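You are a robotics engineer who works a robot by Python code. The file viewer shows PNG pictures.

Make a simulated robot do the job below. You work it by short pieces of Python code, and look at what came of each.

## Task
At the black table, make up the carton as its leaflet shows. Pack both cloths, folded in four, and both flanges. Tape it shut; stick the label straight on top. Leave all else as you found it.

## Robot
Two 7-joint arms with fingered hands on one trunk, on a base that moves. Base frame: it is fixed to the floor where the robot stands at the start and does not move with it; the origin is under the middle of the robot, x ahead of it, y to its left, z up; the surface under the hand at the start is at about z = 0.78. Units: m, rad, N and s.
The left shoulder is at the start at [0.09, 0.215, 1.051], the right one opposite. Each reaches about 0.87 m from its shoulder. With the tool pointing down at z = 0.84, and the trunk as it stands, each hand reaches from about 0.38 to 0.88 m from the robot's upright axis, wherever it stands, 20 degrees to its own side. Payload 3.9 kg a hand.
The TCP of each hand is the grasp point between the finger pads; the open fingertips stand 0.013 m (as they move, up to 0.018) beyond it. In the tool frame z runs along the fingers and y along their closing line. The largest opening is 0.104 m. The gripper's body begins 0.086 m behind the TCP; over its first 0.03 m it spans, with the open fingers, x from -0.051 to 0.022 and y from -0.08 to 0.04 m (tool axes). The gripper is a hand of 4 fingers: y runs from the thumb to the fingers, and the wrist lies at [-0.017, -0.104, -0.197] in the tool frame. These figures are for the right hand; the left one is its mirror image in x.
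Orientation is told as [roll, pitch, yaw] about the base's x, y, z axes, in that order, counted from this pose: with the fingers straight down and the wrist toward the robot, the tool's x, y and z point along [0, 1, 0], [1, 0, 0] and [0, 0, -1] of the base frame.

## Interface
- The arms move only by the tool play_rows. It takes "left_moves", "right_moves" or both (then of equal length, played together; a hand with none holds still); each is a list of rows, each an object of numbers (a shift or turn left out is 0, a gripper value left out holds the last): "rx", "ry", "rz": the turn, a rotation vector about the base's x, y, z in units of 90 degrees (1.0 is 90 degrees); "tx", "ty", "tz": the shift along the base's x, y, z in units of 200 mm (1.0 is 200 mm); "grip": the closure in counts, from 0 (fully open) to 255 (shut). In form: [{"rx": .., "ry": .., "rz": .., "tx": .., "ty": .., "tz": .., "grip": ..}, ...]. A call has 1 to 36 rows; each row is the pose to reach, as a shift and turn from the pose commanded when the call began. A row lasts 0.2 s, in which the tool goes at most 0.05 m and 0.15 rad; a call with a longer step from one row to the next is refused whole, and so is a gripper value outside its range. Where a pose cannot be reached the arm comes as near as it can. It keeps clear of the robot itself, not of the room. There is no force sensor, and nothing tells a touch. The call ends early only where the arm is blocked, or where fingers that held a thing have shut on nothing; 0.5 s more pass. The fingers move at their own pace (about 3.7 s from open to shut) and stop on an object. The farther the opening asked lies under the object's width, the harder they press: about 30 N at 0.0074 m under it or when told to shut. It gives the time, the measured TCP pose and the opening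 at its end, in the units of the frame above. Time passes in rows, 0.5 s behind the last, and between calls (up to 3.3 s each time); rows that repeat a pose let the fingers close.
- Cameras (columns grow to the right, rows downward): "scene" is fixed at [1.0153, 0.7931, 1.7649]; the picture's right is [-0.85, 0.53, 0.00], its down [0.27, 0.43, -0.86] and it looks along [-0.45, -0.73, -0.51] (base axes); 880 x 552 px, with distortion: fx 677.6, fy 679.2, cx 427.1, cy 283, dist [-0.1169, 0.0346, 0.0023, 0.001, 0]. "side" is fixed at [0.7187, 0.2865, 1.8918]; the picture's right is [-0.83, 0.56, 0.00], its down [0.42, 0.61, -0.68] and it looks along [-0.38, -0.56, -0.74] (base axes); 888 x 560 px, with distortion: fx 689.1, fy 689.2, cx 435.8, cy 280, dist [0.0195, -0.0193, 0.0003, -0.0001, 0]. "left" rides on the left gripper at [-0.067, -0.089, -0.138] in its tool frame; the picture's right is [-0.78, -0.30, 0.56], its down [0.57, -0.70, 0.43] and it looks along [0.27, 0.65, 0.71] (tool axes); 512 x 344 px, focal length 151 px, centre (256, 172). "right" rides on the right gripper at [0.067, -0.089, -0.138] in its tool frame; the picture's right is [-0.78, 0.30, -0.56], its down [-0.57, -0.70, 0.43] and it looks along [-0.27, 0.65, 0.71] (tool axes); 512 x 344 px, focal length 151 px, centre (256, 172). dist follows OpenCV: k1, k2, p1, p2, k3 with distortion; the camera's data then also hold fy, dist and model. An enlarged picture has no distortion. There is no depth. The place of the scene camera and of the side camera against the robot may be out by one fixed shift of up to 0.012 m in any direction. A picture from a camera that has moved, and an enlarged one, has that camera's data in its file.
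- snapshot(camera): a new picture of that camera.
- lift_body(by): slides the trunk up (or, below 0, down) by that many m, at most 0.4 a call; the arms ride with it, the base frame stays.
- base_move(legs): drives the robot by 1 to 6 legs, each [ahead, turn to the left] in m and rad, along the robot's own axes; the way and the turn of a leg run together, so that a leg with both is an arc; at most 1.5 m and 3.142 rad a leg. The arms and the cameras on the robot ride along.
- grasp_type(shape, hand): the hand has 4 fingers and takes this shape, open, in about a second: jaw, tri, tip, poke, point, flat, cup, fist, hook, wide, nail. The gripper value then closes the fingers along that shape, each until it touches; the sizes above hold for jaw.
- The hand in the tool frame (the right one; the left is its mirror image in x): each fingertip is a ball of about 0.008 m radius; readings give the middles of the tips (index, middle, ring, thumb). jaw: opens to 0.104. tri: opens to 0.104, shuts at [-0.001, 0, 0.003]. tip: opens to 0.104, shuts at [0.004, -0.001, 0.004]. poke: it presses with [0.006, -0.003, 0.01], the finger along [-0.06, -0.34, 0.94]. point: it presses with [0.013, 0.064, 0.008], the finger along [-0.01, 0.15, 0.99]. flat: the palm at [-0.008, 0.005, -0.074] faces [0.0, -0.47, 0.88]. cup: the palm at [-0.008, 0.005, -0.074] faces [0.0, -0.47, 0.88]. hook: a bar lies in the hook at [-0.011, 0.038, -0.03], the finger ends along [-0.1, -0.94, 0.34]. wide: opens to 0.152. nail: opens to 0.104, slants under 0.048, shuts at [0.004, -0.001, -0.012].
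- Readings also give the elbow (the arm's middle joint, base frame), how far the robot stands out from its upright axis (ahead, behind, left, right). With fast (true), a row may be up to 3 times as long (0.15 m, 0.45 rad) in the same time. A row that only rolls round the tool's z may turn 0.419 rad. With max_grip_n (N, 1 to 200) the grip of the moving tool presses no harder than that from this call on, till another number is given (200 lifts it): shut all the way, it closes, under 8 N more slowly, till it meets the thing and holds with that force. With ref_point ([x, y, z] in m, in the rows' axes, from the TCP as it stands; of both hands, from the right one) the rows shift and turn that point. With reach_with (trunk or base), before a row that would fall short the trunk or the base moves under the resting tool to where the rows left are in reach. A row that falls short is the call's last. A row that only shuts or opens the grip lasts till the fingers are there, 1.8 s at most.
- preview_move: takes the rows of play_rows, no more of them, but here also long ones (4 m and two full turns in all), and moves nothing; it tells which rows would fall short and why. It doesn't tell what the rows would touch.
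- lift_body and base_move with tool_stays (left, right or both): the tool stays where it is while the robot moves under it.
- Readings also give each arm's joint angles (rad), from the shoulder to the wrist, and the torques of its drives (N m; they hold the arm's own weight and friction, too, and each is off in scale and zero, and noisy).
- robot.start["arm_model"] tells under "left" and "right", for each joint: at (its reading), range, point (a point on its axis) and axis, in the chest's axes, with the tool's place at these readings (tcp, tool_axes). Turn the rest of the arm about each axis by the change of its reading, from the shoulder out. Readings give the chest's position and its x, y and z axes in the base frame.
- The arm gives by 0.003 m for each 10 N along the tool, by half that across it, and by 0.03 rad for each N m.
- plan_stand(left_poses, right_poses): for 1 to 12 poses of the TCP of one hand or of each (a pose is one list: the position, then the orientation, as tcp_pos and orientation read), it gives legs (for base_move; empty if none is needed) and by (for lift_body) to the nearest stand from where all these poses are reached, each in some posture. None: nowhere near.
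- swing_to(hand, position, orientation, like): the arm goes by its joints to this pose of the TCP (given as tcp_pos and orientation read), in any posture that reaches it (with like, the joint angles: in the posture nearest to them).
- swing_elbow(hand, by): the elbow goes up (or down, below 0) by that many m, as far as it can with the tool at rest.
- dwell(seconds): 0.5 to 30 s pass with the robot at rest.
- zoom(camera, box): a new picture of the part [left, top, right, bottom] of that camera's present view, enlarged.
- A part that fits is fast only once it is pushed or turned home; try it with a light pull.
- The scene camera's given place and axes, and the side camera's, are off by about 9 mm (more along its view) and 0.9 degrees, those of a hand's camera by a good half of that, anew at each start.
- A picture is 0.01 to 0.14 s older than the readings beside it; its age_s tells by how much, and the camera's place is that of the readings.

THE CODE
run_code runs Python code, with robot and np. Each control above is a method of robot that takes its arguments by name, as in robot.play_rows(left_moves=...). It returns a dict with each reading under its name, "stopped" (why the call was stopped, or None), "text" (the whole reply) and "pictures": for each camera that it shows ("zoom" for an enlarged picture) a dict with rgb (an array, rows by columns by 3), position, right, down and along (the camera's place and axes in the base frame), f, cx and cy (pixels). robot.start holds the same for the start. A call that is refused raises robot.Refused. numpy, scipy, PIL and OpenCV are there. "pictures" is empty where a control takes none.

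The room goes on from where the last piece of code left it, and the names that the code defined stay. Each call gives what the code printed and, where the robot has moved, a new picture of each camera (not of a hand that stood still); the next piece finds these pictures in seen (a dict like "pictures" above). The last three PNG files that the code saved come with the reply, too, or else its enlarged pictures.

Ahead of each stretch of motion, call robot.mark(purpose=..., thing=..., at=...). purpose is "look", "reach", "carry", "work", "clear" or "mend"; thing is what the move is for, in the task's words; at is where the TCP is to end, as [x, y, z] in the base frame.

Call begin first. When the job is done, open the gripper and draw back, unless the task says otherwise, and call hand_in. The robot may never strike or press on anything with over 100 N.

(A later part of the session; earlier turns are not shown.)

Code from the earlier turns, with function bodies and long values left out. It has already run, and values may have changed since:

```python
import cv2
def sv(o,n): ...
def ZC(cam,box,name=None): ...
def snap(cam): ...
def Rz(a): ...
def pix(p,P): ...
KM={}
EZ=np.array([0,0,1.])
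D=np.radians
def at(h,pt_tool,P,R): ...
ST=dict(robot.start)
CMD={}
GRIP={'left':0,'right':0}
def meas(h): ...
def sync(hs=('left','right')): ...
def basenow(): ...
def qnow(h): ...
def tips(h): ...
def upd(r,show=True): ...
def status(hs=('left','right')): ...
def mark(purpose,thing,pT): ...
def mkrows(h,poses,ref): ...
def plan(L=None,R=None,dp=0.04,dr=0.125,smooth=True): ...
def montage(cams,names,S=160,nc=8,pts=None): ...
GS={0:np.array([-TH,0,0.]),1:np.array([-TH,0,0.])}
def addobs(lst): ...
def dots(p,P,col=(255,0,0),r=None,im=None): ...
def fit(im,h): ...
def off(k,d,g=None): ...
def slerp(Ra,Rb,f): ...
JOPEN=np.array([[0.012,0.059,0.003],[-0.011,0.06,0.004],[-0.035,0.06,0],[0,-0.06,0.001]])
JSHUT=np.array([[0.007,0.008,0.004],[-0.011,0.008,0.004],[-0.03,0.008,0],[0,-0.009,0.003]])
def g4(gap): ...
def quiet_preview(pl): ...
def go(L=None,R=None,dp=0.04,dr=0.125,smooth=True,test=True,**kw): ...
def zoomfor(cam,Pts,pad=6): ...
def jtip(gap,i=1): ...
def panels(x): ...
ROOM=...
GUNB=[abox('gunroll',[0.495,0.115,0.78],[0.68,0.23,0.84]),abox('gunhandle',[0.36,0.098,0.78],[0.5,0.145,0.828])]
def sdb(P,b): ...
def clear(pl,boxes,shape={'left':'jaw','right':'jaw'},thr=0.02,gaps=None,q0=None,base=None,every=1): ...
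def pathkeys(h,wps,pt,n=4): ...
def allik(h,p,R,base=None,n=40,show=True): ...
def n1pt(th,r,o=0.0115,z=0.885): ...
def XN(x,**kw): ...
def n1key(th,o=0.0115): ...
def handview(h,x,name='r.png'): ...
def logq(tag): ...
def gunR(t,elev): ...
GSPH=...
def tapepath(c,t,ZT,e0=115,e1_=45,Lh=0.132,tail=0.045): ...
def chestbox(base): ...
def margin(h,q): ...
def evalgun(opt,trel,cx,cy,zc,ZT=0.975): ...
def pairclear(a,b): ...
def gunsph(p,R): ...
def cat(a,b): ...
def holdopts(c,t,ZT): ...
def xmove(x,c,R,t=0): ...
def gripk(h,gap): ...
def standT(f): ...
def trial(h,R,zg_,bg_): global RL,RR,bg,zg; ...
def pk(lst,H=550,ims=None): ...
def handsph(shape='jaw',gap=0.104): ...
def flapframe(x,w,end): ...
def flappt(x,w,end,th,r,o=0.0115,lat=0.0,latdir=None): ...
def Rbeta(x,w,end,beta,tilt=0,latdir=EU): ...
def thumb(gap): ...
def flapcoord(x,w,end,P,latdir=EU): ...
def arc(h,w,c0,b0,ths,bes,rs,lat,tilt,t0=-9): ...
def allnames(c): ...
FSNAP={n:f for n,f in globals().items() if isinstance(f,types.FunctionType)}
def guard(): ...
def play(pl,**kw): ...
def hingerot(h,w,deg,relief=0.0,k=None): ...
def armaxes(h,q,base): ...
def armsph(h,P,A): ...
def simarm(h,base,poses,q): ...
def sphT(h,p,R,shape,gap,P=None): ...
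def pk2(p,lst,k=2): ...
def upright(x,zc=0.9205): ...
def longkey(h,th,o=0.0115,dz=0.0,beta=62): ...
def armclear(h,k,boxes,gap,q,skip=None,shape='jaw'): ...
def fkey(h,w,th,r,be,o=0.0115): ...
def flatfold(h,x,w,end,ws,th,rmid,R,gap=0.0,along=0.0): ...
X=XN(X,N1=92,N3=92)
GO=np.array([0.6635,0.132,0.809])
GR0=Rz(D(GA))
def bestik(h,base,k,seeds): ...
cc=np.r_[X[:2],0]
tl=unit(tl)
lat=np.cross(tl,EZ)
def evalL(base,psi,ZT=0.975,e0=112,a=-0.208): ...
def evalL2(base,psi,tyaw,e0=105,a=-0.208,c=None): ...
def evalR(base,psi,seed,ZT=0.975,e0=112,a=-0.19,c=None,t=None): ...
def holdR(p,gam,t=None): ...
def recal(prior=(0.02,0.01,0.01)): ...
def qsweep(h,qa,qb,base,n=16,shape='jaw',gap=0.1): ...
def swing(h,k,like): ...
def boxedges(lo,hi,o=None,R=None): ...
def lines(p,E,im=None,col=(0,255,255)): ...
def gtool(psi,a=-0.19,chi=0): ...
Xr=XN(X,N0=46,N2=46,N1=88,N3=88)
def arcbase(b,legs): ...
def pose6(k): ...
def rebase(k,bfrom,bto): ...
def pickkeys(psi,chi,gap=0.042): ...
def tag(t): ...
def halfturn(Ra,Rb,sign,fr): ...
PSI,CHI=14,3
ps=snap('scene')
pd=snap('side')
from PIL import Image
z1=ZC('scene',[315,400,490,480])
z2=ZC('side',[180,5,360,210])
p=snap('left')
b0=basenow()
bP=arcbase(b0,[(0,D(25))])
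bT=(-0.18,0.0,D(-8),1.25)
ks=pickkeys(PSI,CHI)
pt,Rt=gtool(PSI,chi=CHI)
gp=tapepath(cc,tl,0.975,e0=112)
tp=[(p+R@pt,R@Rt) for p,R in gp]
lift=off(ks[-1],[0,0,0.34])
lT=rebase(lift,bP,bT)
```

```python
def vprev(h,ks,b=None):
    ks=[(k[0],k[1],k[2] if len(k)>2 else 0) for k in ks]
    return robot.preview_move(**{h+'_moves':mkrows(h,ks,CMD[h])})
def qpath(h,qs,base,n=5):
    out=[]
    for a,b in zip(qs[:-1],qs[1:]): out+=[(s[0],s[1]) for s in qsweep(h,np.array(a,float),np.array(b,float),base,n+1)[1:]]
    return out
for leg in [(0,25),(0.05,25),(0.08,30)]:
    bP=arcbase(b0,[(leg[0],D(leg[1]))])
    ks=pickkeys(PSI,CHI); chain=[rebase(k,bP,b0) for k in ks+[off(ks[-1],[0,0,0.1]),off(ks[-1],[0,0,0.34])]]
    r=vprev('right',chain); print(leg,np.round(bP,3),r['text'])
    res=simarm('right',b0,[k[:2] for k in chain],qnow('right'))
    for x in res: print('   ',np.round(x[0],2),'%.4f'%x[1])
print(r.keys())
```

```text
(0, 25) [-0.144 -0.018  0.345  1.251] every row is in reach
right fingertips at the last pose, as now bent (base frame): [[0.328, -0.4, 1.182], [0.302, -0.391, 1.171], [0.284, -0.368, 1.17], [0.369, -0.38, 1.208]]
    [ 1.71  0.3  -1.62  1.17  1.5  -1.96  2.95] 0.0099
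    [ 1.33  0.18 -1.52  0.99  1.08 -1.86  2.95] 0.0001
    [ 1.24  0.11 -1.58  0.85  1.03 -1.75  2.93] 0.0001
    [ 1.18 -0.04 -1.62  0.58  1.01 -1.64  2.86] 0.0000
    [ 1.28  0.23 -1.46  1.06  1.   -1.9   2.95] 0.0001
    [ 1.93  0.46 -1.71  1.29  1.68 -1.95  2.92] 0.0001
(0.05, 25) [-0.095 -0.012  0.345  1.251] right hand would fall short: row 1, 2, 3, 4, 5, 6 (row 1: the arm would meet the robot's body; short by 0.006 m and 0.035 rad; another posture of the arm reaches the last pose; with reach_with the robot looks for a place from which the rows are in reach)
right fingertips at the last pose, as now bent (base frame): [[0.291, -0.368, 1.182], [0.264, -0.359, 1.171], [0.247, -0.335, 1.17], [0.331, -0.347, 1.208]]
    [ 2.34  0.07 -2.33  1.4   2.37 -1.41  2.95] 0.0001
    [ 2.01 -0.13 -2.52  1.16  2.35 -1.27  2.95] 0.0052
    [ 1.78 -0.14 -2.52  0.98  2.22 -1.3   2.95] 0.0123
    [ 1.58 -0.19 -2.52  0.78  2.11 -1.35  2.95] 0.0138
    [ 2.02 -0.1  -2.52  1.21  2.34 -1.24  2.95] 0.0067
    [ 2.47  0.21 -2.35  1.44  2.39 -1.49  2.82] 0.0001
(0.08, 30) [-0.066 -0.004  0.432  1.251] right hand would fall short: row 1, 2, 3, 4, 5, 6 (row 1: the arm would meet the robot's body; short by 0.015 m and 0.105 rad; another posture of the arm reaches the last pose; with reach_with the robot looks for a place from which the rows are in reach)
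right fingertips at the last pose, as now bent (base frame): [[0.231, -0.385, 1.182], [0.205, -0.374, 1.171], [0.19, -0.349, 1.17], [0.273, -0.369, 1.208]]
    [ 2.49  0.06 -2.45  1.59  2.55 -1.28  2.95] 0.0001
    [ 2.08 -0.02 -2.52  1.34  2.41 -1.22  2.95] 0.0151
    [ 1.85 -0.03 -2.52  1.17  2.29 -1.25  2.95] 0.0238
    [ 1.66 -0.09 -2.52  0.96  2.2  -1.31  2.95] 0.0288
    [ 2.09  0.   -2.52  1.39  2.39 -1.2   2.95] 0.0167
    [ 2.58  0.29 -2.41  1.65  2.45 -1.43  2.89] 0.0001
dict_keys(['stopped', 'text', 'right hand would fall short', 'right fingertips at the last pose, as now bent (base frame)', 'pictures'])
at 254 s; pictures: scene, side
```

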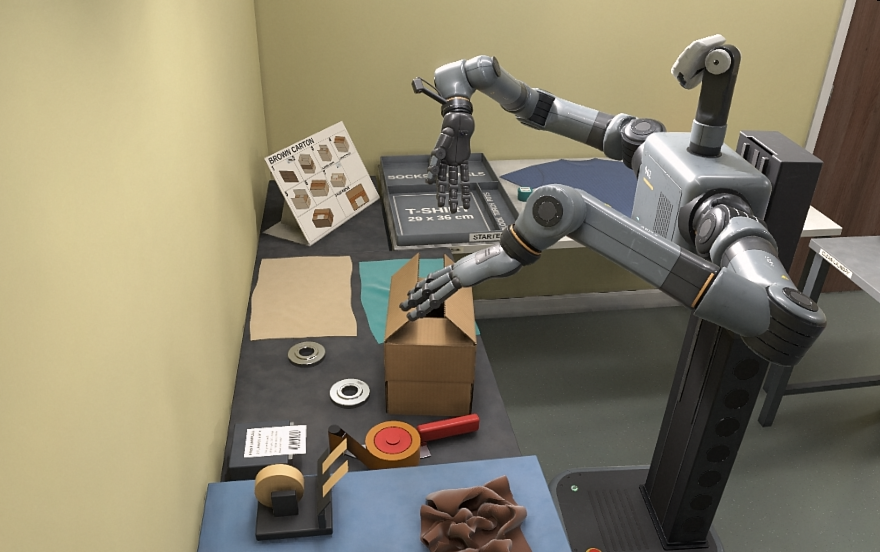

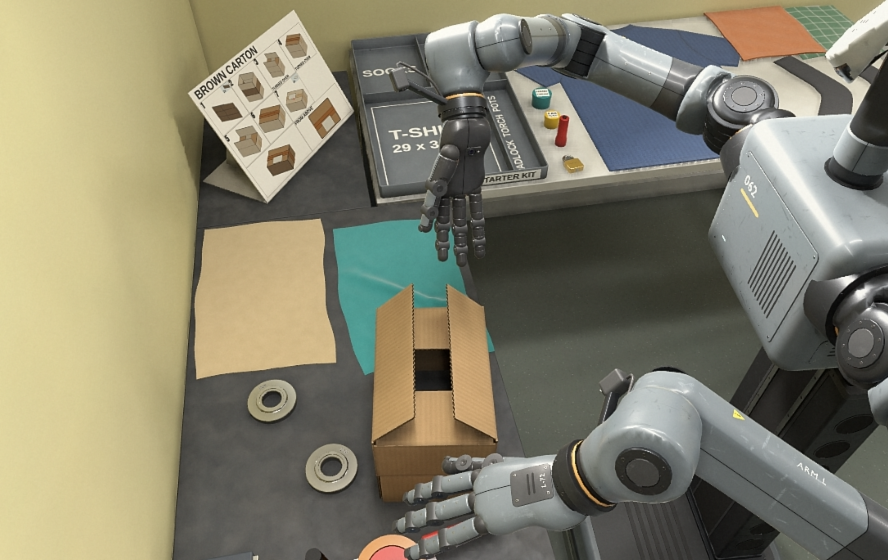

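```python
bP=arcbase(b0,[(0,D(25))]); ks=pickkeys(PSI,CHI)
pre=[rebase(k,bP,b0) for k in [ks[0],ks[-1],off(ks[-1],[0,0,0.1]),off(ks[-1],[0,0,0.34])]]
for legT in [(-0.04,-28),(-0.02,-25),(-0.05,-33)]:
    bT=arcbase(bP,[(legT[0],D(legT[1]))]); lT=rebase(off(ks[-1],[0,0,0.34]),bP,bT)
    for ev,vm,zm in [(80,-0.08,1.29),(95,-0.18,1.29),(65,-0.05,1.27)]:
        Rm=gunR(tl,ev)@Rt; Rs_,ang=halfturn(lT[1],Rm,-1,[0.2,0.4,0.6,0.8,1.0]); pm=np.array([0.44,vm,zm])
        turn=[(lT[0]+(pm-lT[0])*min(1,f*1.5),R) for f,R in zip([0.2,0.4,0.6,0.8,1.0],Rs_)]
        app=[off(tp[0],-tl*0.02+EZ*0.17),off(tp[0],-tl*0.02)]
        chain=pre+[rebase(k,bT,b0) for k in turn+app+tp]
        t=vprev('right',chain)['text'].split('\n')[0]; print(legT,np.round(bT,3),ev,'%.0f'%ang,t[:200])
        if ev==80:
            res=simarm('right',b0,[k[:2] for k in chain],qnow('right'))
            for x in res[3:]: print('   ',np.round(x[0],2),'%.4f'%x[1])
```

```text
(-0.04, -28) [-0.183 -0.022 -0.144  1.251] 80 195 right hand would fall short: row 8, 9, 10, 11, 12, 13, 14, 15, 16, 17, 18, 19, 20 (row 8: joint 5, 7 at its end (1 is at the shoulder); short by 0.006 m and 1.379 rad; no clear posture reaches the las
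    [ 1.93  0.46 -1.71  1.29  1.68 -1.95  2.92] 0.0001
    [ 2.14  0.3  -1.98  1.38  1.52 -1.92  2.48] 0.0000
    [ 2.31  0.3  -2.12  1.65  1.2  -1.78  2.1 ] 0.0000
    [ 2.47  0.44 -2.24  1.93  0.78 -1.49  1.75] 0.0001
    [ 2.46  0.77 -2.3   2.08  0.22 -1.03  1.33] 0.0002
    [ 2.45  1.01 -2.32  1.96 -0.18 -0.26  1.03] 0.0001
    [ 0.3   1.18 -0.14  1.88 -0.86  0.35  1.04] 0.0000
    [ 0.07  0.73 -0.13  1.76 -0.92  0.49  0.56] 0.0000
    [ 0.08  0.72 -0.17  1.78 -0.95  0.44  0.58] 0.0000
    [ 0.13  0.85 -0.18  1.83 -0.95  0.38  0.73] 0.0000
    [ 0.24  1.01 -0.29  1.89 -1.03  0.27  0.9 ] 0.0000
    [ 1.41  1.35 -1.6   2.02 -0.69 -0.29  0.97] 0.0000
    [ 1.93  0.96 -2.    1.99 -0.07 -0.54  0.59] 0.0000
    [ 2.18  0.49 -2.09  1.76  0.46 -0.57  0.36] 0.0000
    [ 2.33 -0.03 -2.14  1.3   1.22 -0.52 -0.15] 0.0001
    [ 2.23 -0.16 -2.08  1.09  1.37 -0.63 -0.42] 0.0001
    [ 2.11 -0.2  -2.09  1.05  1.22 -0.65 -0.34] 0.0001
(-0.04, -28) [-0.183 -0.022 -0.144  1.251] 95 185 right hand would fall short: row 8, 9, 10, 11, 12, 13, 14, 15, 16, 17, 18, 19, 20 (row 8: joint 5, 7 at its end (1 is at the shoulder); short by 0.005 m and 1.239 rad; no clear posture reaches the las
(-0.04, -28) [-0.183 -0.022 -0.144  1.251] 65 206 right hand would fall short: row 8, 9, 10, 11, 12, 13, 14, 15, 16, 17, 18, 19, 20 (row 8: joint 5, 7 at its end (1 is at the shoulder); short by 0.006 m and 1.484 rad; no clear posture reaches the las
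(-0.02, -25) [-0.164 -0.02  -0.091  1.251] 80 193 right hand would fall short: row 8, 9, 10, 11, 12, 13, 14, 15, 16, 17, 18, 19, 20 (row 8: joint 5, 7 at its end (1 is at the shoulder); short by 0.006 m and 1.379 rad; another posture of the arm reach
    [ 1.93  0.46 -1.71  1.29  1.68 -1.95  2.92] 0.0001
    [ 2.15  0.34 -1.97  1.44  1.53 -1.92  2.49] 0.0000
    [ 2.33  0.37 -2.12  1.74  1.22 -1.79  2.12] 0.0000
    [ 2.49  0.53 -2.25  2.04  0.78 -1.52  1.75] 0.0001
    [ 2.44  0.9  -2.28  2.2   0.22 -1.09  1.24] 0.0002
    [ 2.48  1.14 -2.36  2.11 -0.04 -0.33  0.83] 0.0001
    [ 0.02  2.07 -0.06  1.94 -2.08 -0.46  2.95] 0.0001
    [ 0.26  1.59 -0.54  1.89 -2.34 -0.45  2.67] 0.0001
    [ 0.32  1.56 -0.61  1.91 -2.27 -0.42  2.58] 0.0001
    [ 0.4   1.68 -0.62  1.96 -2.18 -0.4   2.62] 0.0001
    [ 0.56  1.69 -0.69  2.02 -2.15 -0.25  2.57] 0.0001
    [ 0.71  1.29 -0.58  2.09 -2.23  0.38  2.33] 0.0001
    [ 0.99  0.86 -0.71  1.99 -2.45  0.88  2.27] 0.0000
    [ 1.28  0.49 -0.9   1.69 -2.56  1.13  2.21] 0.0000
    [ 1.55  0.09 -1.04  1.16 -2.54  1.17  2.1 ] 0.0001
    [ 1.64 -0.03 -1.12  0.94 -2.48  1.13  2.06] 0.0001
    [ 1.62 -0.06 -1.23  0.91 -2.47  1.06  2.14] 0.0001
(-0.02, -25) [-0.164 -0.02  -0.091  1.251] 95 183 right hand would fall short: row 8, 9, 10, 11, 12, 13, 14, 15, 16, 17, 18, 19, 20 (row 8: joint 5, 7 at its end (1 is at the shoulder); short by 0.004 m and 1.274 rad; another posture of the arm reach
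(-0.02, -25) [-0.164 -0.02  -0.091  1.251] 65 204 right hand would fall short: row 8, 9, 10, 11, 12, 13, 14, 15, 16, 17, 18, 19, 20 (row 8: joint 5, 7 at its end (1 is at the shoulder); short by 0.005 m and 1.466 rad; another posture of the arm reach
(-0.05, -33) [-0.193 -0.021 -0.231  1.251] 80 199 right hand would fall short: row 8, 9, 10, 11, 12, 13, 14, 15, 16, 17, 18, 19, 20 (row 8: joint 5, 7 at its end (1 is at the shoulder); short by 0.006 m and 1.414 rad; no clear posture reaches the las
    [ 1.93  0.46 -1.71  1.29  1.68 -1.95  2.92] 0.0001
    [ 2.14  0.24 -1.98  1.33  1.52 -1.92  2.47] 0.0000
    [ 2.31  0.21 -2.12  1.56  1.2  -1.77  2.1 ] 0.0000
    [ 2.46  0.32 -2.22  1.81  0.79 -1.46  1.75] 0.0001
    [ 2.47  0.62 -2.29  1.96  0.21 -0.99  1.41] 0.0002
    [ 2.38  0.89 -2.23  1.82 -0.31 -0.2   1.18] 0.0000
    [ 0.54  1.16 -0.4   1.8  -0.75  0.31  0.94] 0.0000
    [ 0.23  0.75 -0.32  1.68 -0.8   0.44  0.49] 0.0000
    [ 0.25  0.74 -0.36  1.7  -0.83  0.4   0.5 ] 0.0000
    [ 0.32  0.85 -0.37  1.75 -0.83  0.34  0.64] 0.0000
    [ 0.45  0.99 -0.51  1.8  -0.89  0.23  0.79] 0.0000
    [ 1.46  1.19 -1.6   1.9  -0.73 -0.25  1.02] 0.0000
    [ 2.    0.8  -2.04  1.85 -0.15 -0.45  0.76] 0.0000
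    [ 2.3   0.31 -2.19  1.61  0.4  -0.41  0.57] 0.0000
    [ 2.63 -0.35 -2.52  1.2   1.42 -0.09  0.15] 0.0068
    [ 2.56 -0.35 -2.52  1.17  1.21 -0.1   0.25] 0.0249
    [ 2.43 -0.35 -2.52  1.13  1.02 -0.15  0.36] 0.0282
(-0.05, -33) [-0.193 -0.021 -0.231  1.251] 95 188 right hand would fall short: row 8, 9, 10, 11, 12, 13, 14, 15, 16, 17, 18, 19, 20 (row 8: joint 5, 7 at its end (1 is at the shoulder); short by 0.005 m and 1.239 rad; no clear posture reaches the las
(-0.05, -33) [-0.193 -0.021 -0.231  1.251] 65 209 right hand would fall short: row 8, 9, 10, 11, 12, 13, 14, 15, 16, 17, 18, 19, 20 (row 8: joint 5, 7 at its end (1 is at the shoulder); short by 0.007 m and 1.501 rad; no clear posture reaches the las
at 254 s; pictures: scene, side
```

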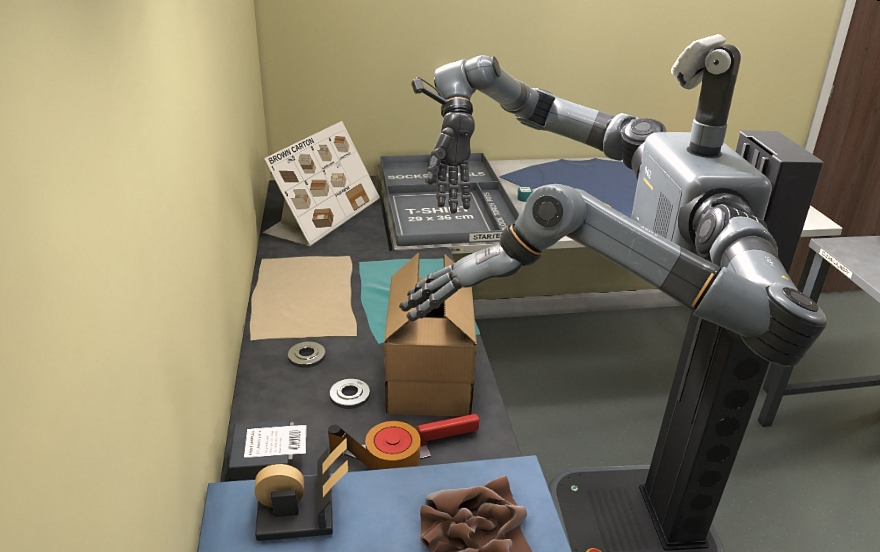

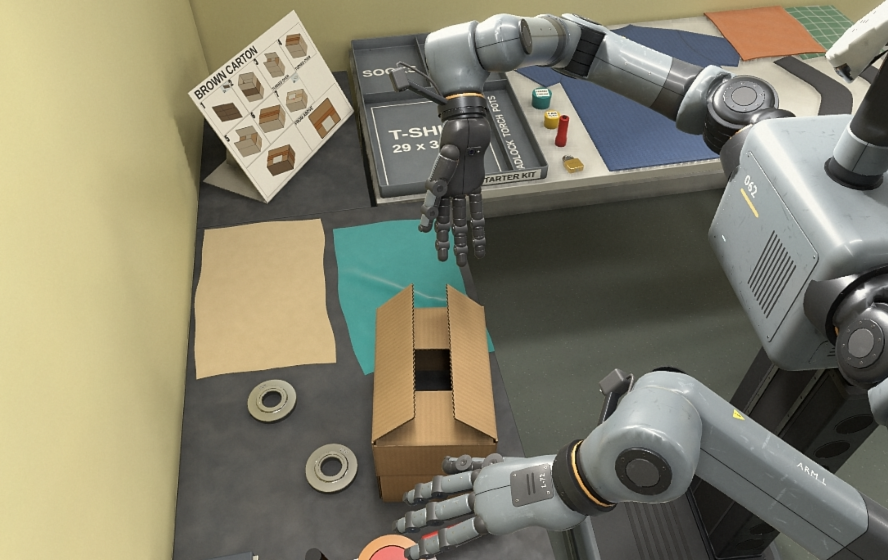

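```python
def unwrap(rows):
    prev=np.zeros(3); out=[]
    for r in rows:
        w=np.array([r['rx'],r['ry'],r['rz']]); n=np.linalg.norm(w)
        if n>1e-6:
            c=[w,w*(n-4)/n]; w=min(c,key=lambda x:np.linalg.norm(x-prev))
        prev=w; r=dict(r); r['rx'],r['ry'],r['rz']=[float(v) for v in w]; out.append(r)
    return out
def vprev(h,ks):
    ks=[(k[0],k[1],k[2] if len(k)>2 else 0) for k in ks]
    return robot.preview_move(**{h+'_moves':unwrap(mkrows(h,ks,CMD[h]))})['text'].split('\n')[0]
legT=(-0.02,-25); bT=arcbase(bP,[(legT[0],D(legT[1]))]); lT=rebase(off(ks[-1],[0,0,0.34]),bP,bT)
ev,vm,zm=80,-0.08,1.29
fr=np.linspace(0.1,1,10); Rm=gunR(tl,ev)@Rt; Rs_,ang=halfturn(lT[1],Rm,-1,fr); pm=np.array([0.44,vm,zm])
turn=[(lT[0]+(pm-lT[0])*min(1,f*1.5),R) for f,R in zip(fr,Rs_)]
chain=pre+[rebase(k,bT,b0) for k in turn+app+tp]
for r in mkrows('right',[k[:2]+(0,) for k in chain],CMD['right']): print(np.round([r['rx'],r['ry'],r['rz']],2),end=' ')
print(); print(vprev('right',chain))
for n in range(5,15): print(n,vprev('right',chain[:n])[:260])
```

```text
[-0.88  0.43 -0.37] [-0.88  0.43 -0.37] [-0.88  0.43 -0.37] [-0.88  0.43 -0.37] [-1.06  0.37 -0.23] [-1.22  0.3  -0.07] [-1.37  0.22  0.1 ] [-1.51  0.12  0.29] [-1.62  0.02  0.48] [-1.71 -0.11  0.7 ] [ 1.75  0.24 -0.92] [ 1.51  0.34 -0.99] [ 1.26  0.41 -1.02] [ 1.02  0.47 -1.03] [ 1.35  0.65 -0.78] [ 1.35  0.65 -0.78] [ 1.35  0.65 -0.78] [ 1.35  0.65 -0.78] [ 1.3   0.62 -0.83] [ 1.15  0.54 -0.94] [ 1.    0.46 -1.04] [ 0.85  0.38 -1.13] [ 0.69  0.29 -1.19] [ 0.63  0.27 -1.21] [ 0.63  0.27 -1.21] 
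every row is in reach
5 every row is in reach
6 every row is in reach
7 every row is in reach
8 every row is in reach
9 every row is in reach
10 every row is in reach
11 every row is in reach
12 every row is in reach
13 every row is in reach
14 every row is in reach
at 254 s; pictures: scene, side
```

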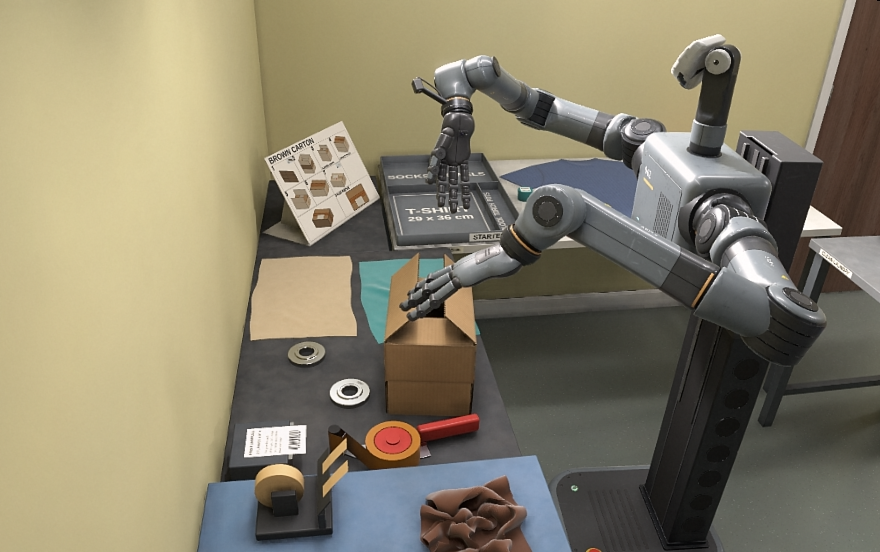

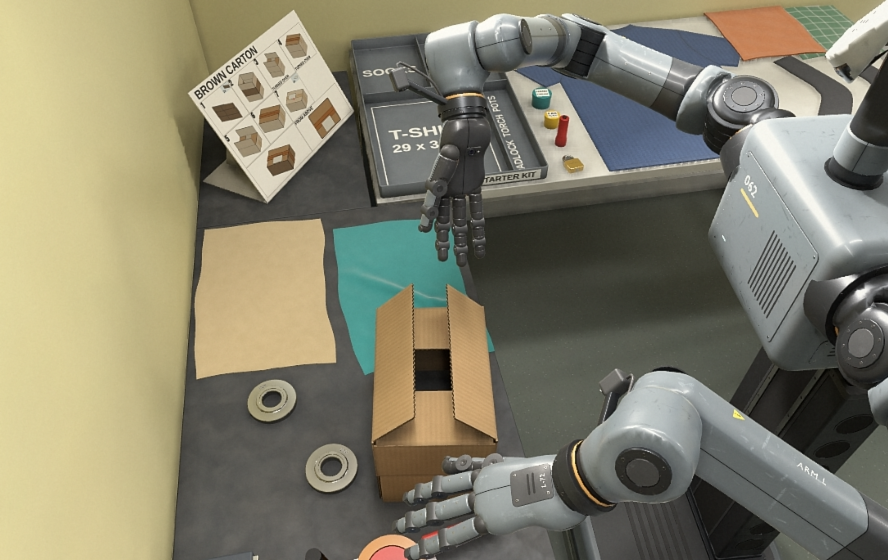

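```python
_mkrows0=mkrows
def mkrows(h,poses,ref): return unwrap(_mkrows0(h,poses,ref))
if 'mkrows' in FSNAP: FSNAP['mkrows']=mkrows
def vprev(h,ks):
    ks=[(k[0],k[1],k[2] if len(k)>2 else 0) for k in ks]
    return robot.preview_move(**{h+'_moves':mkrows(h,ks,CMD[h])})['text'].split('\n')[0]
def gk(p,R): return (p+R@pt,R@Rt)
cutp=[gk(gp[-1][0],gunR(tl,e)) for e in (52,60,68)]
for legT in [(0,-25),(-0.02,-25),(-0.035,-27),(0,-20),(0,-15)]:
    bT=arcbase(bP,[(legT[0],D(legT[1]))]); lT=rebase(off(ks[-1],[0,0,0.34]),bP,bT)
    fr=np.linspace(0.125,1,8); Rs_,ang=halfturn(lT[1],app[0][1],-1,fr)
    turn=[(lT[0]+(app[0][0]-lT[0])*min(1,f*1.2),R) for f,R in zip(fr,Rs_)]
    chain=pre+[rebase(k,bT,b0) for k in turn+app[1:]+tp+cutp]
    print(legT,np.round(bT,3),'%.0f'%ang,vprev('right',chain)[:200])
print(cc,tl,lat, JOPEN, JSHUT)
```

```text
(0, -25) [-0.144 -0.018 -0.091  1.251] 171 every row is in reach
(-0.02, -25) [-0.164 -0.02  -0.091  1.251] 171 every row is in reach
(-0.035, -27) [-0.178 -0.022 -0.126  1.251] 172 right hand would fall short: row 20 (row 20: the arm would meet the robot's body; short by 0.091 m and 0.419 rad; another posture of the arm reaches the last pose; with reach_with the robot looks for 
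(0, -20) [-0.144 -0.018 -0.004  1.251] 167 every row is in reach
(0, -15) [-0.144 -0.018  0.083  1.251] 164 every row is in reach
[ 0.4442 -0.0699  0.    ] [0.1457 0.9893 0.    ] [ 0.9893 -0.1457  0.    ] [[ 0.012  0.059  0.003]
 [-0.011  0.06   0.004]
 [-0.035  0.06   0.   ]
 [ 0.    -0.06   0.001]] [[ 0.007  0.008  0.004]
 [-0.011  0.008  0.004]
 [-0.03   0.008  0.   ]
 [ 0.    -0.009  0.003]]
at 254 s; pictures: scene, side
```

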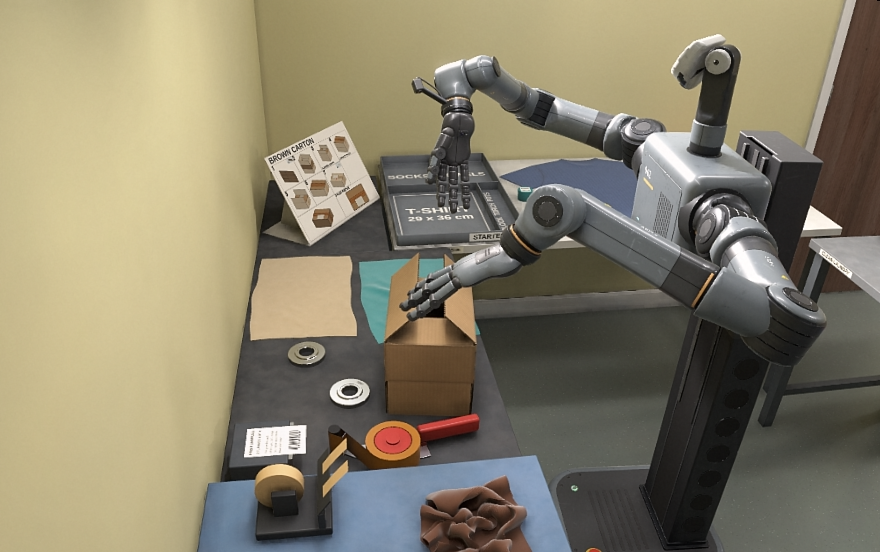

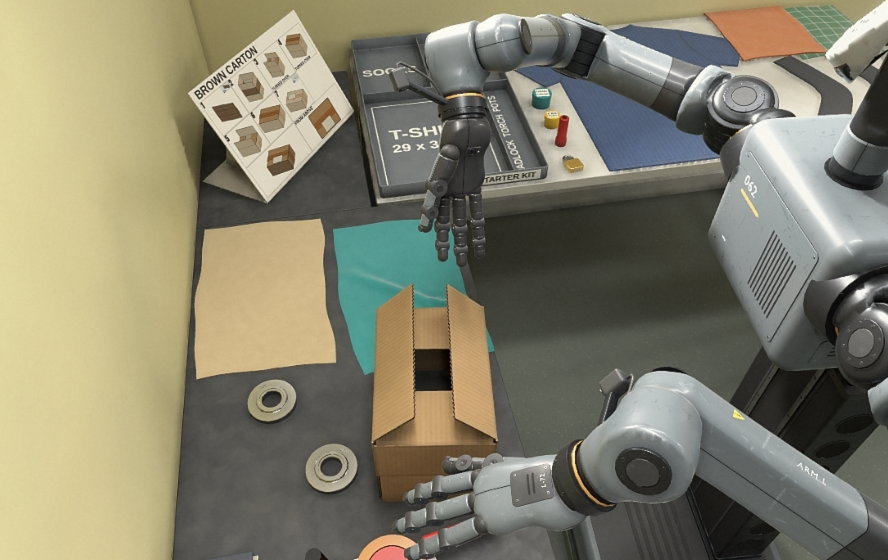

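```python
def H1(along=0.09,gap=0.066,dz=0.0,ZT=0.975):
    R=holdR(90,0); return (cc+tl*along+EZ*(ZT+0.0105+dz),R,g4(gap))
def H2(along=0.03,p=25,gam=20,gap=0.104,dz=0.0,ZT=0.975,ls=0.065):
    R=holdR(p,gam); return at('left',jtip(gap,1),cc+tl*along-lat*ls+EZ*(ZT+0.008+dz),R)+(g4(gap),)
def dense(ks,n=3):
    out=[ks[0]]
    for a,b in zip(ks[:-1],ks[1:]): out+=[(a[0]+(b[0]-a[0])*f,slerp(a[1],b[1],f)) for f in np.linspace(0,1,n+1)[1:]]
    return out
for legT in [(0,-25),(-0.02,-25),(0,-20),(0,-15)]:
    bT=arcbase(bP,[(legT[0],D(legT[1]))])
    ch=[off(H1(),[0,0,0.1]),H1(),off(H1(),[0,0,0.05]),off(H2(),[-0.02,0.02,0.05]),H2()]
    print(legT,vprev('left',[rebase(k,bT,b0) for k in ch])[:200])
    rl=simarm('left',bT,[k[:2] for k in ch],qnow('left')); print('  qH1',np.round(rl[1][0],2),'qH2',np.round(rl[4][0],2))
    S1=sphT('left',*H1()[:2],'jaw',0.066,rl[1][3]); S2=sphT('left',*H2()[:2],'jaw',0.104,rl[4][3])
    rr=simarm('right',bT,tp,np.array([0.06,0.64,-0.05,1.74,-1.06,0.57,0.65]))
    o1=[];o2=[]
    for (p,R),k,r in zip(gp,tp,rr):
        S=cat(gunsph(p,R),sphT('right',*k,'jaw',0.025,r[3])); a=pairclear(S,S1); b=pairclear(S,S2); o1.append('%.0f %s/%s'%(a[0]*1000,a[1],a[2])); o2.append('%.0f %s/%s'%(b[0]*1000,b[1],b[2]))
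    print('  H1',o1[:5]); print('  H2',o2[2:])
    print('  H2 vs carton',[(b[0],S2[2][int((sdb(S2[0],b)-S2[1]).argmin())],round((sdb(S2[0],b)-S2[1]).min()*1000)) for b in panels(XN(X,N0=90,N2=90)) if (sdb(S2[0],b)-S2[1]).min()<0.02])
```

```text
(0, -25) every row is in reach
  qH1 [ 0.87  0.89 -1.04  1.98  0.59 -1.32  1.2 ] qH2 [ 0.23  0.84 -1.11  1.75 -1.74 -0.87  2.43]
  H1 ['200 f0/cam', '200 f0/cam', '175 f0/cam', '74 f0/cam', '14 f0/base']
  H2 ['130 gun/f0', '72 gun/f0', '35 gun/f1', '24 gun/f2', '67 gun/f2', '78 gun/f2', '83 gun/f2']
  H2 vs carton [('W0', 'f0', 7), ('N0', 'f0', 0), ('F0', 'th', 18), ('N3', 'f2', 8)]
(-0.02, -25) every row is in reach
  qH1 [ 0.89  0.87 -1.03  1.91  0.61 -1.3   1.16] qH2 [ 0.22  0.81 -1.04  1.71 -1.78 -0.81  2.47]
  H1 ['200 f0/cam', '200 f0/cam', '175 f0/cam', '74 f0/cam', '14 f0/base']
  H2 ['130 gun/f0', '72 gun/f0', '35 gun/f1', '24 gun/f2', '67 gun/f2', '78 gun/f2', '83 gun/f2']
  H2 vs carton [('W0', 'f0', 7), ('N0', 'f0', 0), ('F0', 'th', 18), ('N3', 'f2', 8)]
(0, -20) every row is in reach
  qH1 [ 0.95  0.77 -1.1   1.9   0.6  -1.31  1.17] qH2 [ 0.3   0.77 -1.15  1.71 -1.76 -0.82  2.45]
  H1 ['200 f0/cam', '200 f0/cam', '175 f0/cam', '74 f0/cam', '14 f0/base']
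  H2 ['130 gun/f0', '72 gun/f0', '35 gun/f1', '24 gun/f2', '67 gun/f2', '78 gun/f2', '83 gun/f2']
  H2 vs carton [('W0', 'f0', 7), ('N0', 'f0', 0), ('F0', 'th', 18), ('N3', 'f2', 8)]
(0, -15) every row is in reach
  qH1 [ 1.02  0.66 -1.14  1.81  0.61 -1.29  1.14] qH2 [ 0.37  0.7  -1.19  1.65 -1.79 -0.77  2.47]
  H1 ['200 f0/cam', '200 f0/cam', '175 f0/cam', '74 f0/cam', '14 f0/base']
  H2 ['130 gun/f0', '72 gun/f0', '35 gun/f1', '24 gun/f2', '67 gun/f2', '78 gun/f2', '83 gun/f2']
  H2 vs carton [('W0', 'f0', 7), ('N0', 'f0', 0), ('F0', 'th', 18), ('N3', 'f2', 8)]
at 254 s; pictures: scene, side
```

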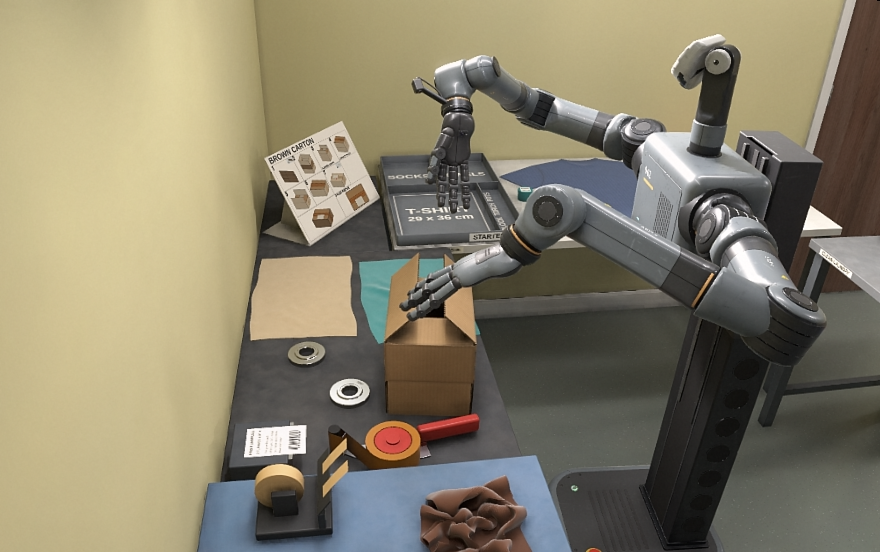

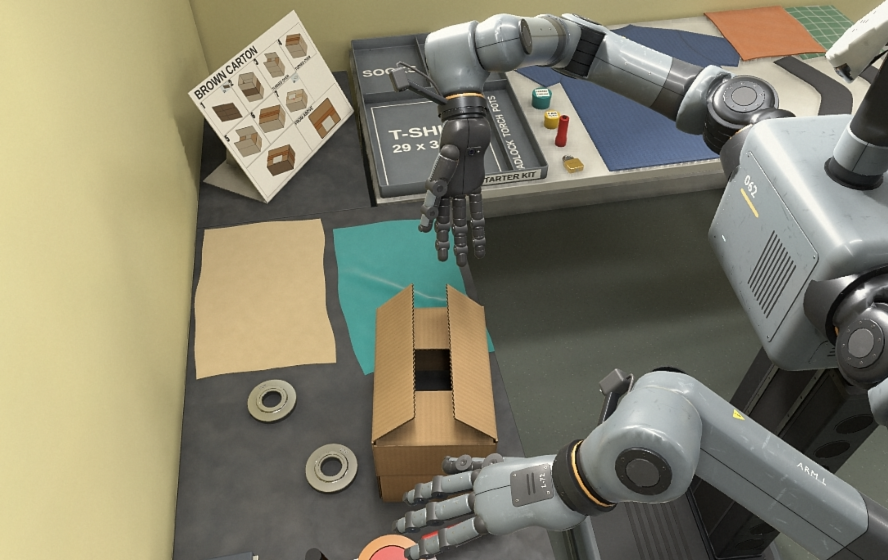

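```python
ks=pickkeys(PSI,CHI)
mark('reach','tape gun',ks[-1][0])
upd(robot.grasp_type(shape='jaw',hand='right')); GRIP['right']=0
upd(robot.base_move(legs=[[0,float(D(25))]])); sync(); status()
STAND=2; GS[2]=GS[1].copy()
pl=plan(R=[off(ks[0],[0,0,0.03])]); print(quiet_preview(pl))
clear(pl,ROOM+GUNB+panels(Xr),shape={'left':'flat','right':'jaw'},thr=0.03)
go(R=[off(ks[0],[0,0,0.03])]); status(['right'])
p=handview('right',Xr,'r.png')
sv(montage(['right'],['b1','b2','b3','b4','f1','f2','hub','rol','l1','l2'],S=160,nc=5),'m.png')
```

```text
t 257.3 base [-0.145 -0.017  0.357  1.251]
left tcp [0.2437 0.501  1.1796] err [0. 0. 0.] mm [0. 0. 0.] gap 0.0959 q [ 0.35  1.57 -0.02  2.12  1.39 -1.28  0.6 ] tau [10.2, 10.07, 8.98, 1.35, -1.33, 1.18, -0.16]
right tcp [0.3603 0.174  1.2996] err [0. 0. 0.] mm [0. 0. 0.] gap 0.0948 q [ 1.3   1.1  -0.7   1.82  2.18 -1.3   2.41] tau [16.61, 4.48, 10.19, -0.6, -0.34, 0.71, -0.02]
every row is in reach
right fingertips at the last pose, as now bent (base frame): [[0.471, -0.096, 1.092], [0.45, -0.091, 1.086], [0.426, -0.085, 1.084], [0.491, 0.022, 1.085]]
right rows 15 ikerr 0.0001 qend [ 2.1   0.28 -2.08  1.26  2.   -1.67  2.95] elbow [ 0.2281 -0.0307  1.3967] wrist [0.3884 0.231  1.2292]
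t 261.7 base [-0.144 -0.018  0.358  1.251]
right tcp [0.4521 0.1603 1.0886] err [ 0.4  0.2 -0.4] mm [ 0.1 -0.1  0.2] gap 0.0403 q [ 1.93  0.36 -1.84  1.29  1.76 -1.82  3.01] tau [18.5, 7.21, 6.92, -3.5, -1.16, -0.74, 0.08]
at 262 s; pictures: scene, right, left, side, r.png, m.png
```

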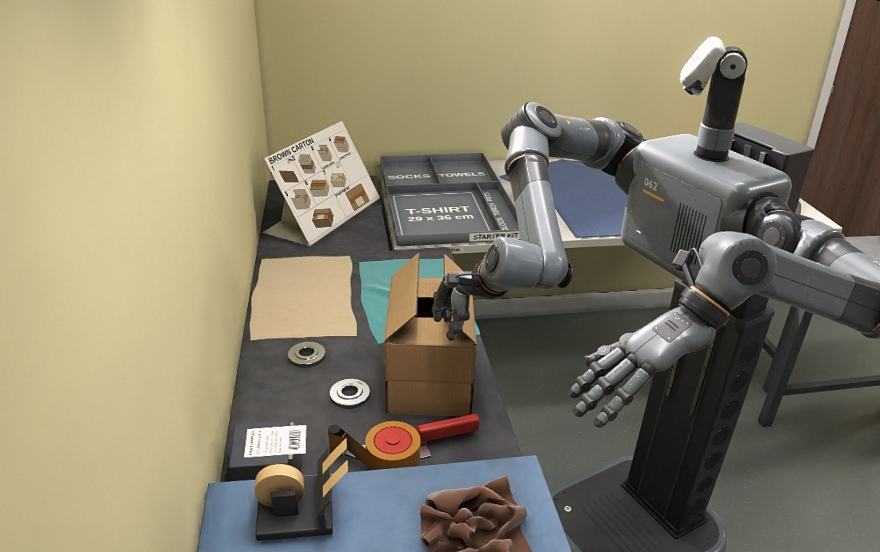

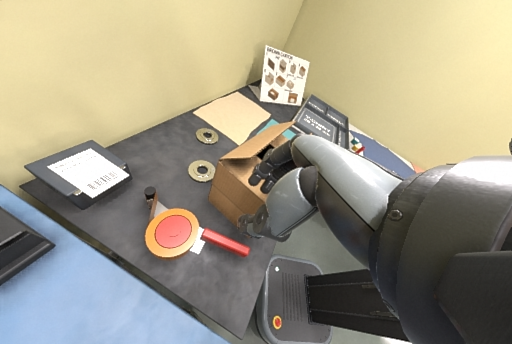

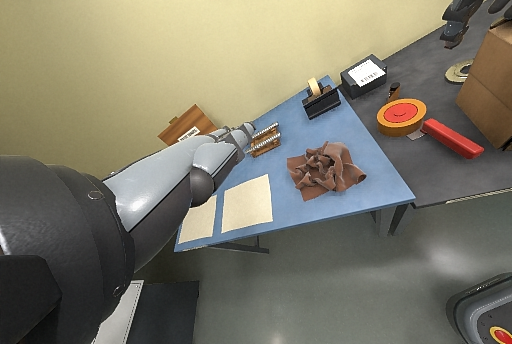

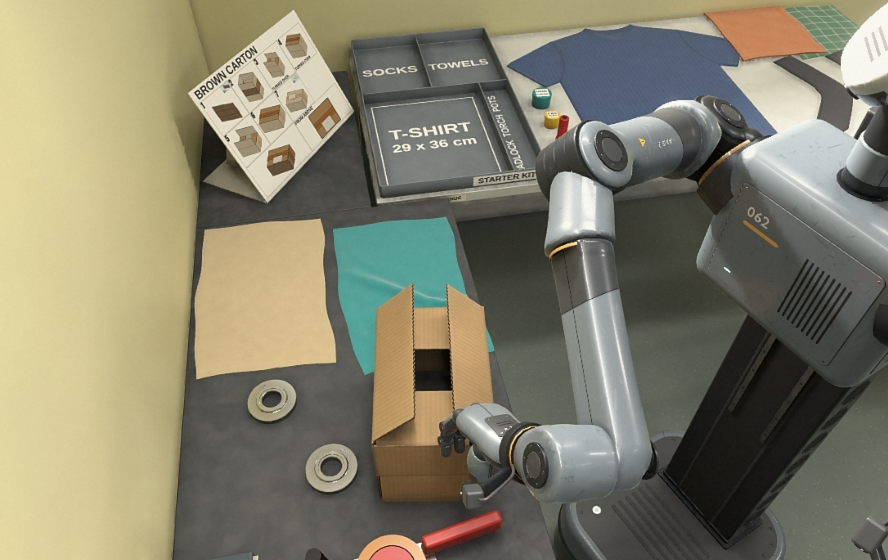

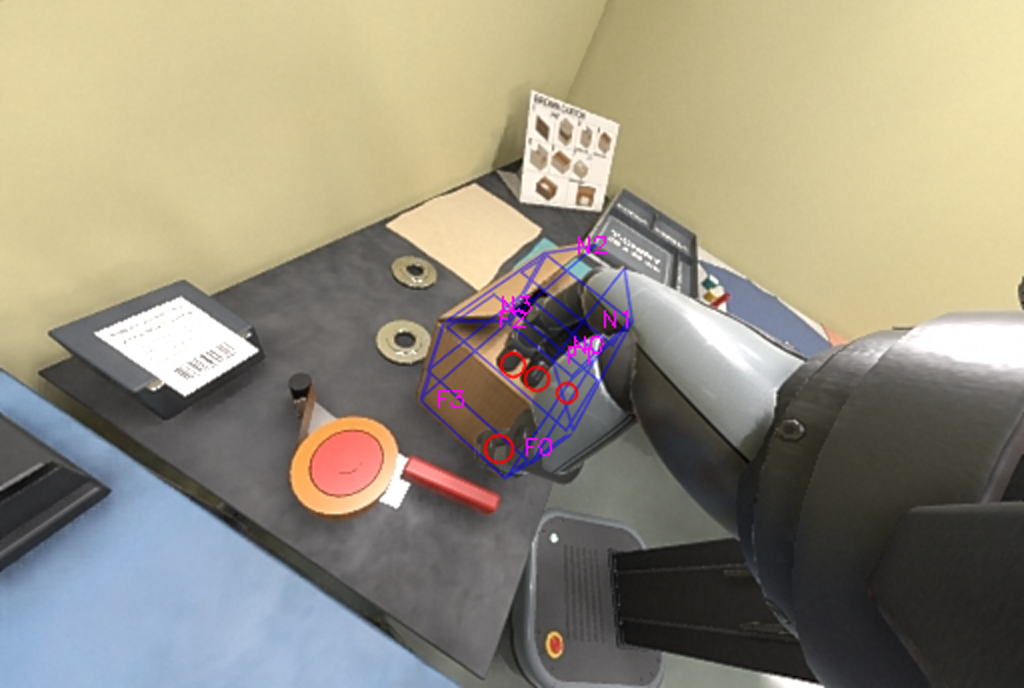

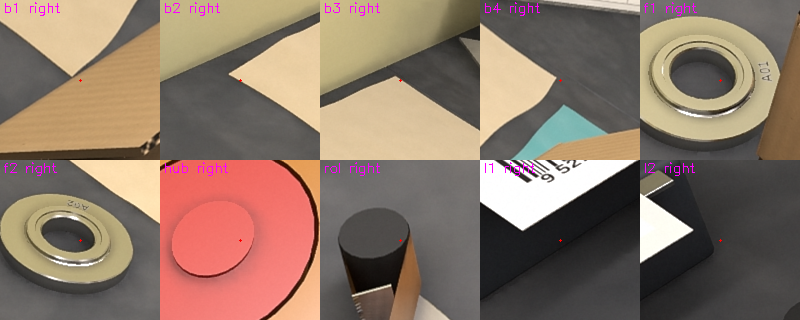

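```python
addobs([('b1','right',72,76),('b2','right',229,74),('b3','right',396,77),('b4','right',556,78),('f2','right',69,234),('hub','right',213,238),('rol','right',374,232),('l1','right',524,231),('l2','right',693,230)])
recal()
sv(montage(['left','right'],['f1','hub','rol','l1','l2'],S=160,nc=5),'m.png')
def gunedges(o,R):
    E=boxedges([-0.293,0.015,-0.016],[-0.166,0.037,0.016],o,R)
    for c,r,zs_ in (((0,0),0.012,(-0.027,0.027)),((-0.1057,0.058),0.053,(-0.024,0.024))):
        for z in zs_:
            a=np.linspace(0,2*np.pi,17); P=np.c_[c[0]+r*np.cos(a),c[1]+r*np.sin(a),np.full(17,z)]@R.T+o; E+=list(zip(P[:-1],P[1:]))
    E.append((o+R@[-0.009,0.0235,-0.027],o+R@[-0.009,0.0235,0.027]))
    return E
def gunpts(o,R): return np.array([e[0] for e in gunedges(o,R)])
def gunview(cams,o,R,name,H=420,pad=8):
    ims=[]; out={}
    for c in cams:
        z=zoomfor(c,gunpts(o,R),pad=pad); out[c]=z; ims.append(fit(lines(z,gunedges(o,R)),H))
    sv(np.hstack(ims),name); return out
gunview(['right','left','scene'],GO,GR0,'g.png',H=330);
```

```text
before [ 6.8  3.4  8.7  5.3  5.2  3.5  5.3  2.6  8.   4.8 10.7  0.9 10.9  3.8 12.7  3.3 11.1  4.3]
after  [-1.5  0.5  0.8  1.6 -0.6  0.8 -0.7  0.4 -0.6  1.3 -0.5 -1.9  0.1  0.2  1.2 -0.7  0.2  0.4]
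turn 0.30 deg, shift at the carton [-0.0091 -0.0037  0.    ]
at 262 s; pictures: m.png, g.png
```

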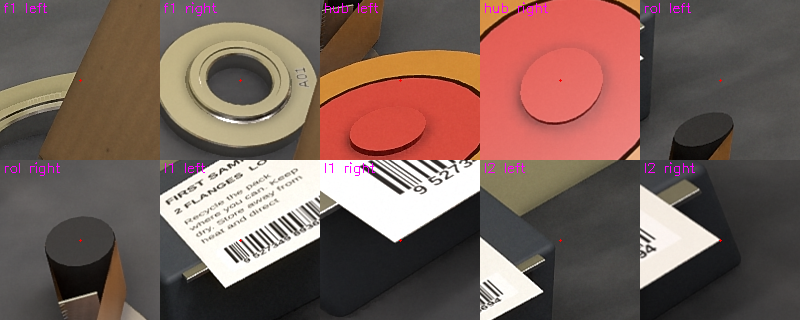

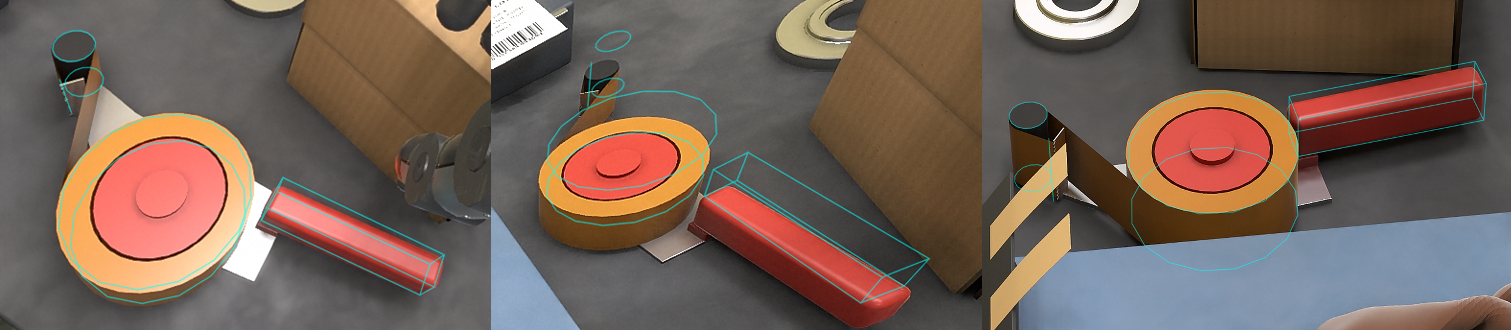

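```python
p=snap('left'); print(p['raw']); pL,RL=meas('left'); print('cam in tool',RL.T@(p['position']-pL),RL.T@p['along'],RL.T@p['right'])
im=dots(p,tips('left'),r=0.008,im=lines(p,gunedges(GO,GR0)+boxedges([0.3,0.27,0.863],[0.885,1.2,0.8631])+boxedges([0.294,-0.72,0.78],[0.885,0.245,0.7801])))
sv(cv2.resize(im,None,fx=2,fy=2,interpolation=cv2.INTER_CUBIC),'l.png')
z=zoomfor('scene',tips('left'),pad=25); z2=zoomfor('scene',tips('right'),pad=25); z3=zoomfor('side',tips('right'),pad=25)
sv(np.hstack([fit(dots(z,tips('left'),r=0.008),400),fit(dots(z2,tips('right'),r=0.008),400),fit(dots(z3,tips('right'),r=0.008),400)]),'b.png')
```

```text
(array([0.32  , 0.3043, 1.3174]), array([[-0.3917, -0.6213,  0.6787],
       [-0.7309,  0.6582,  0.1807],
       [-0.5589, -0.4252, -0.7119]]))
cam in tool [-0.0688 -0.0917 -0.1372] [0.2755 0.6483 0.7098] [-0.7717 -0.2912  0.5655]
at 262 s; pictures: l.png, b.png
```

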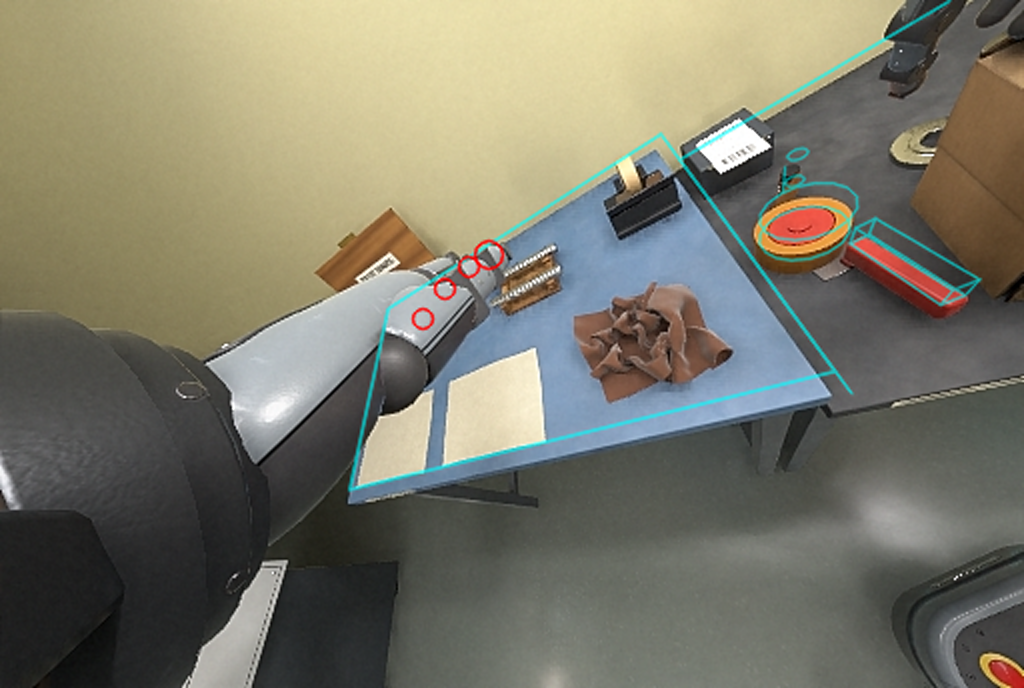

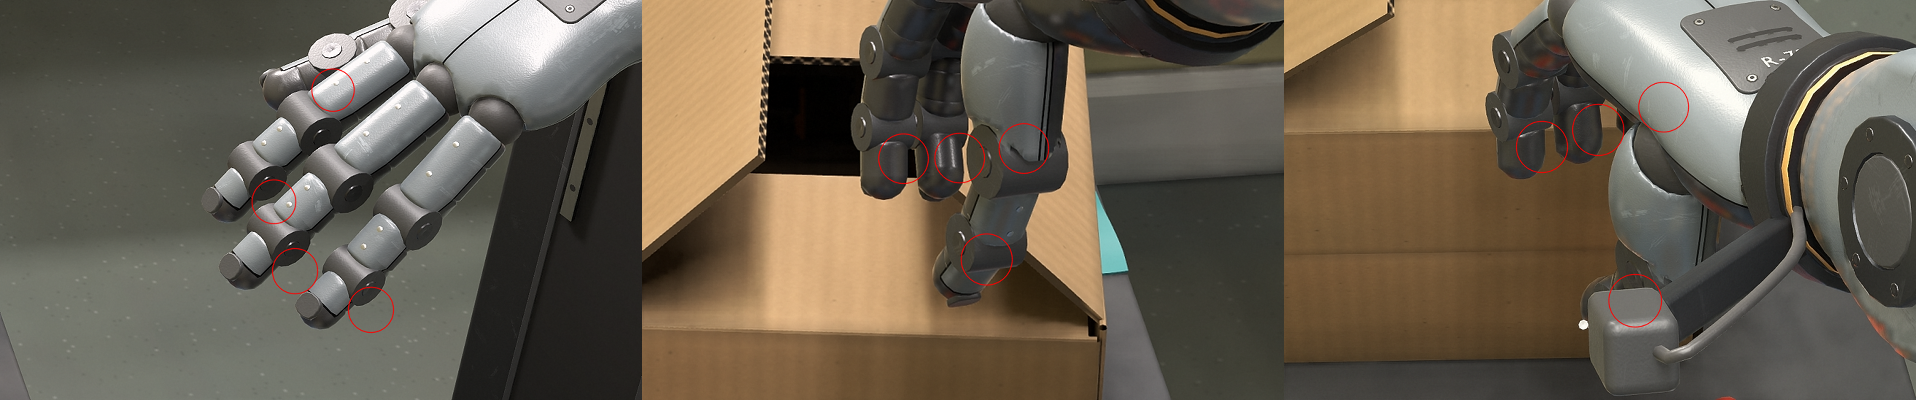

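```python
b=basenow(); led=np.array([b[0],b[1],0])+Rz(b[2])@np.array([0.15,-0.123,0.249]); PTS2={'led':led}
print(b,led,{k:v for k,v in ST.items() if 'chest' in k or 'robot' in k})
m=montage(['scene','side'],['led'],S=200,nc=2,pts=PTS2); 
m2=montage(['scene','side'],['b1','b3','f2','hub'],S=200,nc=8)
sv(np.hstack([m,m2]),'m.png')
# the left hand before the turn
pL0=np.array([0.4304,0.2806,1.1795]); RL0=Rz(b0[2]-b[2])@meas('left')[1]; T0=np.array(ST['left_fingertips'])@RL0.T+pL0
o=[]
for p_ in (ps,pd):
    im=cv2.resize(np.asarray(p_['rgb']).astype('uint8'),None,fx=4,fy=4,interpolation=cv2.INTER_CUBIC); u,v=pix(p_,T0)
    for a,c in zip(u,v): cv2.circle(im,(int((a+.5)*4),int((c+.5)*4)),14,(255,0,0),1)
    a,c=int(u.mean()*4),int(min(v.mean()*4,im.shape[0]-200)); o.append(im[c-200:c+200,a-250:a+250])
sv(np.hstack(o),'b.png')
```

```text
(np.float64(-0.1535541327044539), np.float64(-0.024925842749346755), np.float64(0.3626668203587999), np.float64(1.2508)) [ 0.0303 -0.0867  0.249 ] {'robot x, y, heading': [-0.1428, 0.0367, -0.047], 'chest position': [-0.1432, 0.0358, 1.2508], 'chest axes': [[0.9989, -0.0462, -0.0002], [0.0462, 0.9989, 0.0001], [0.0002, -0.0001, 1.0]]}
at 262 s; pictures: m.png, b.png
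```

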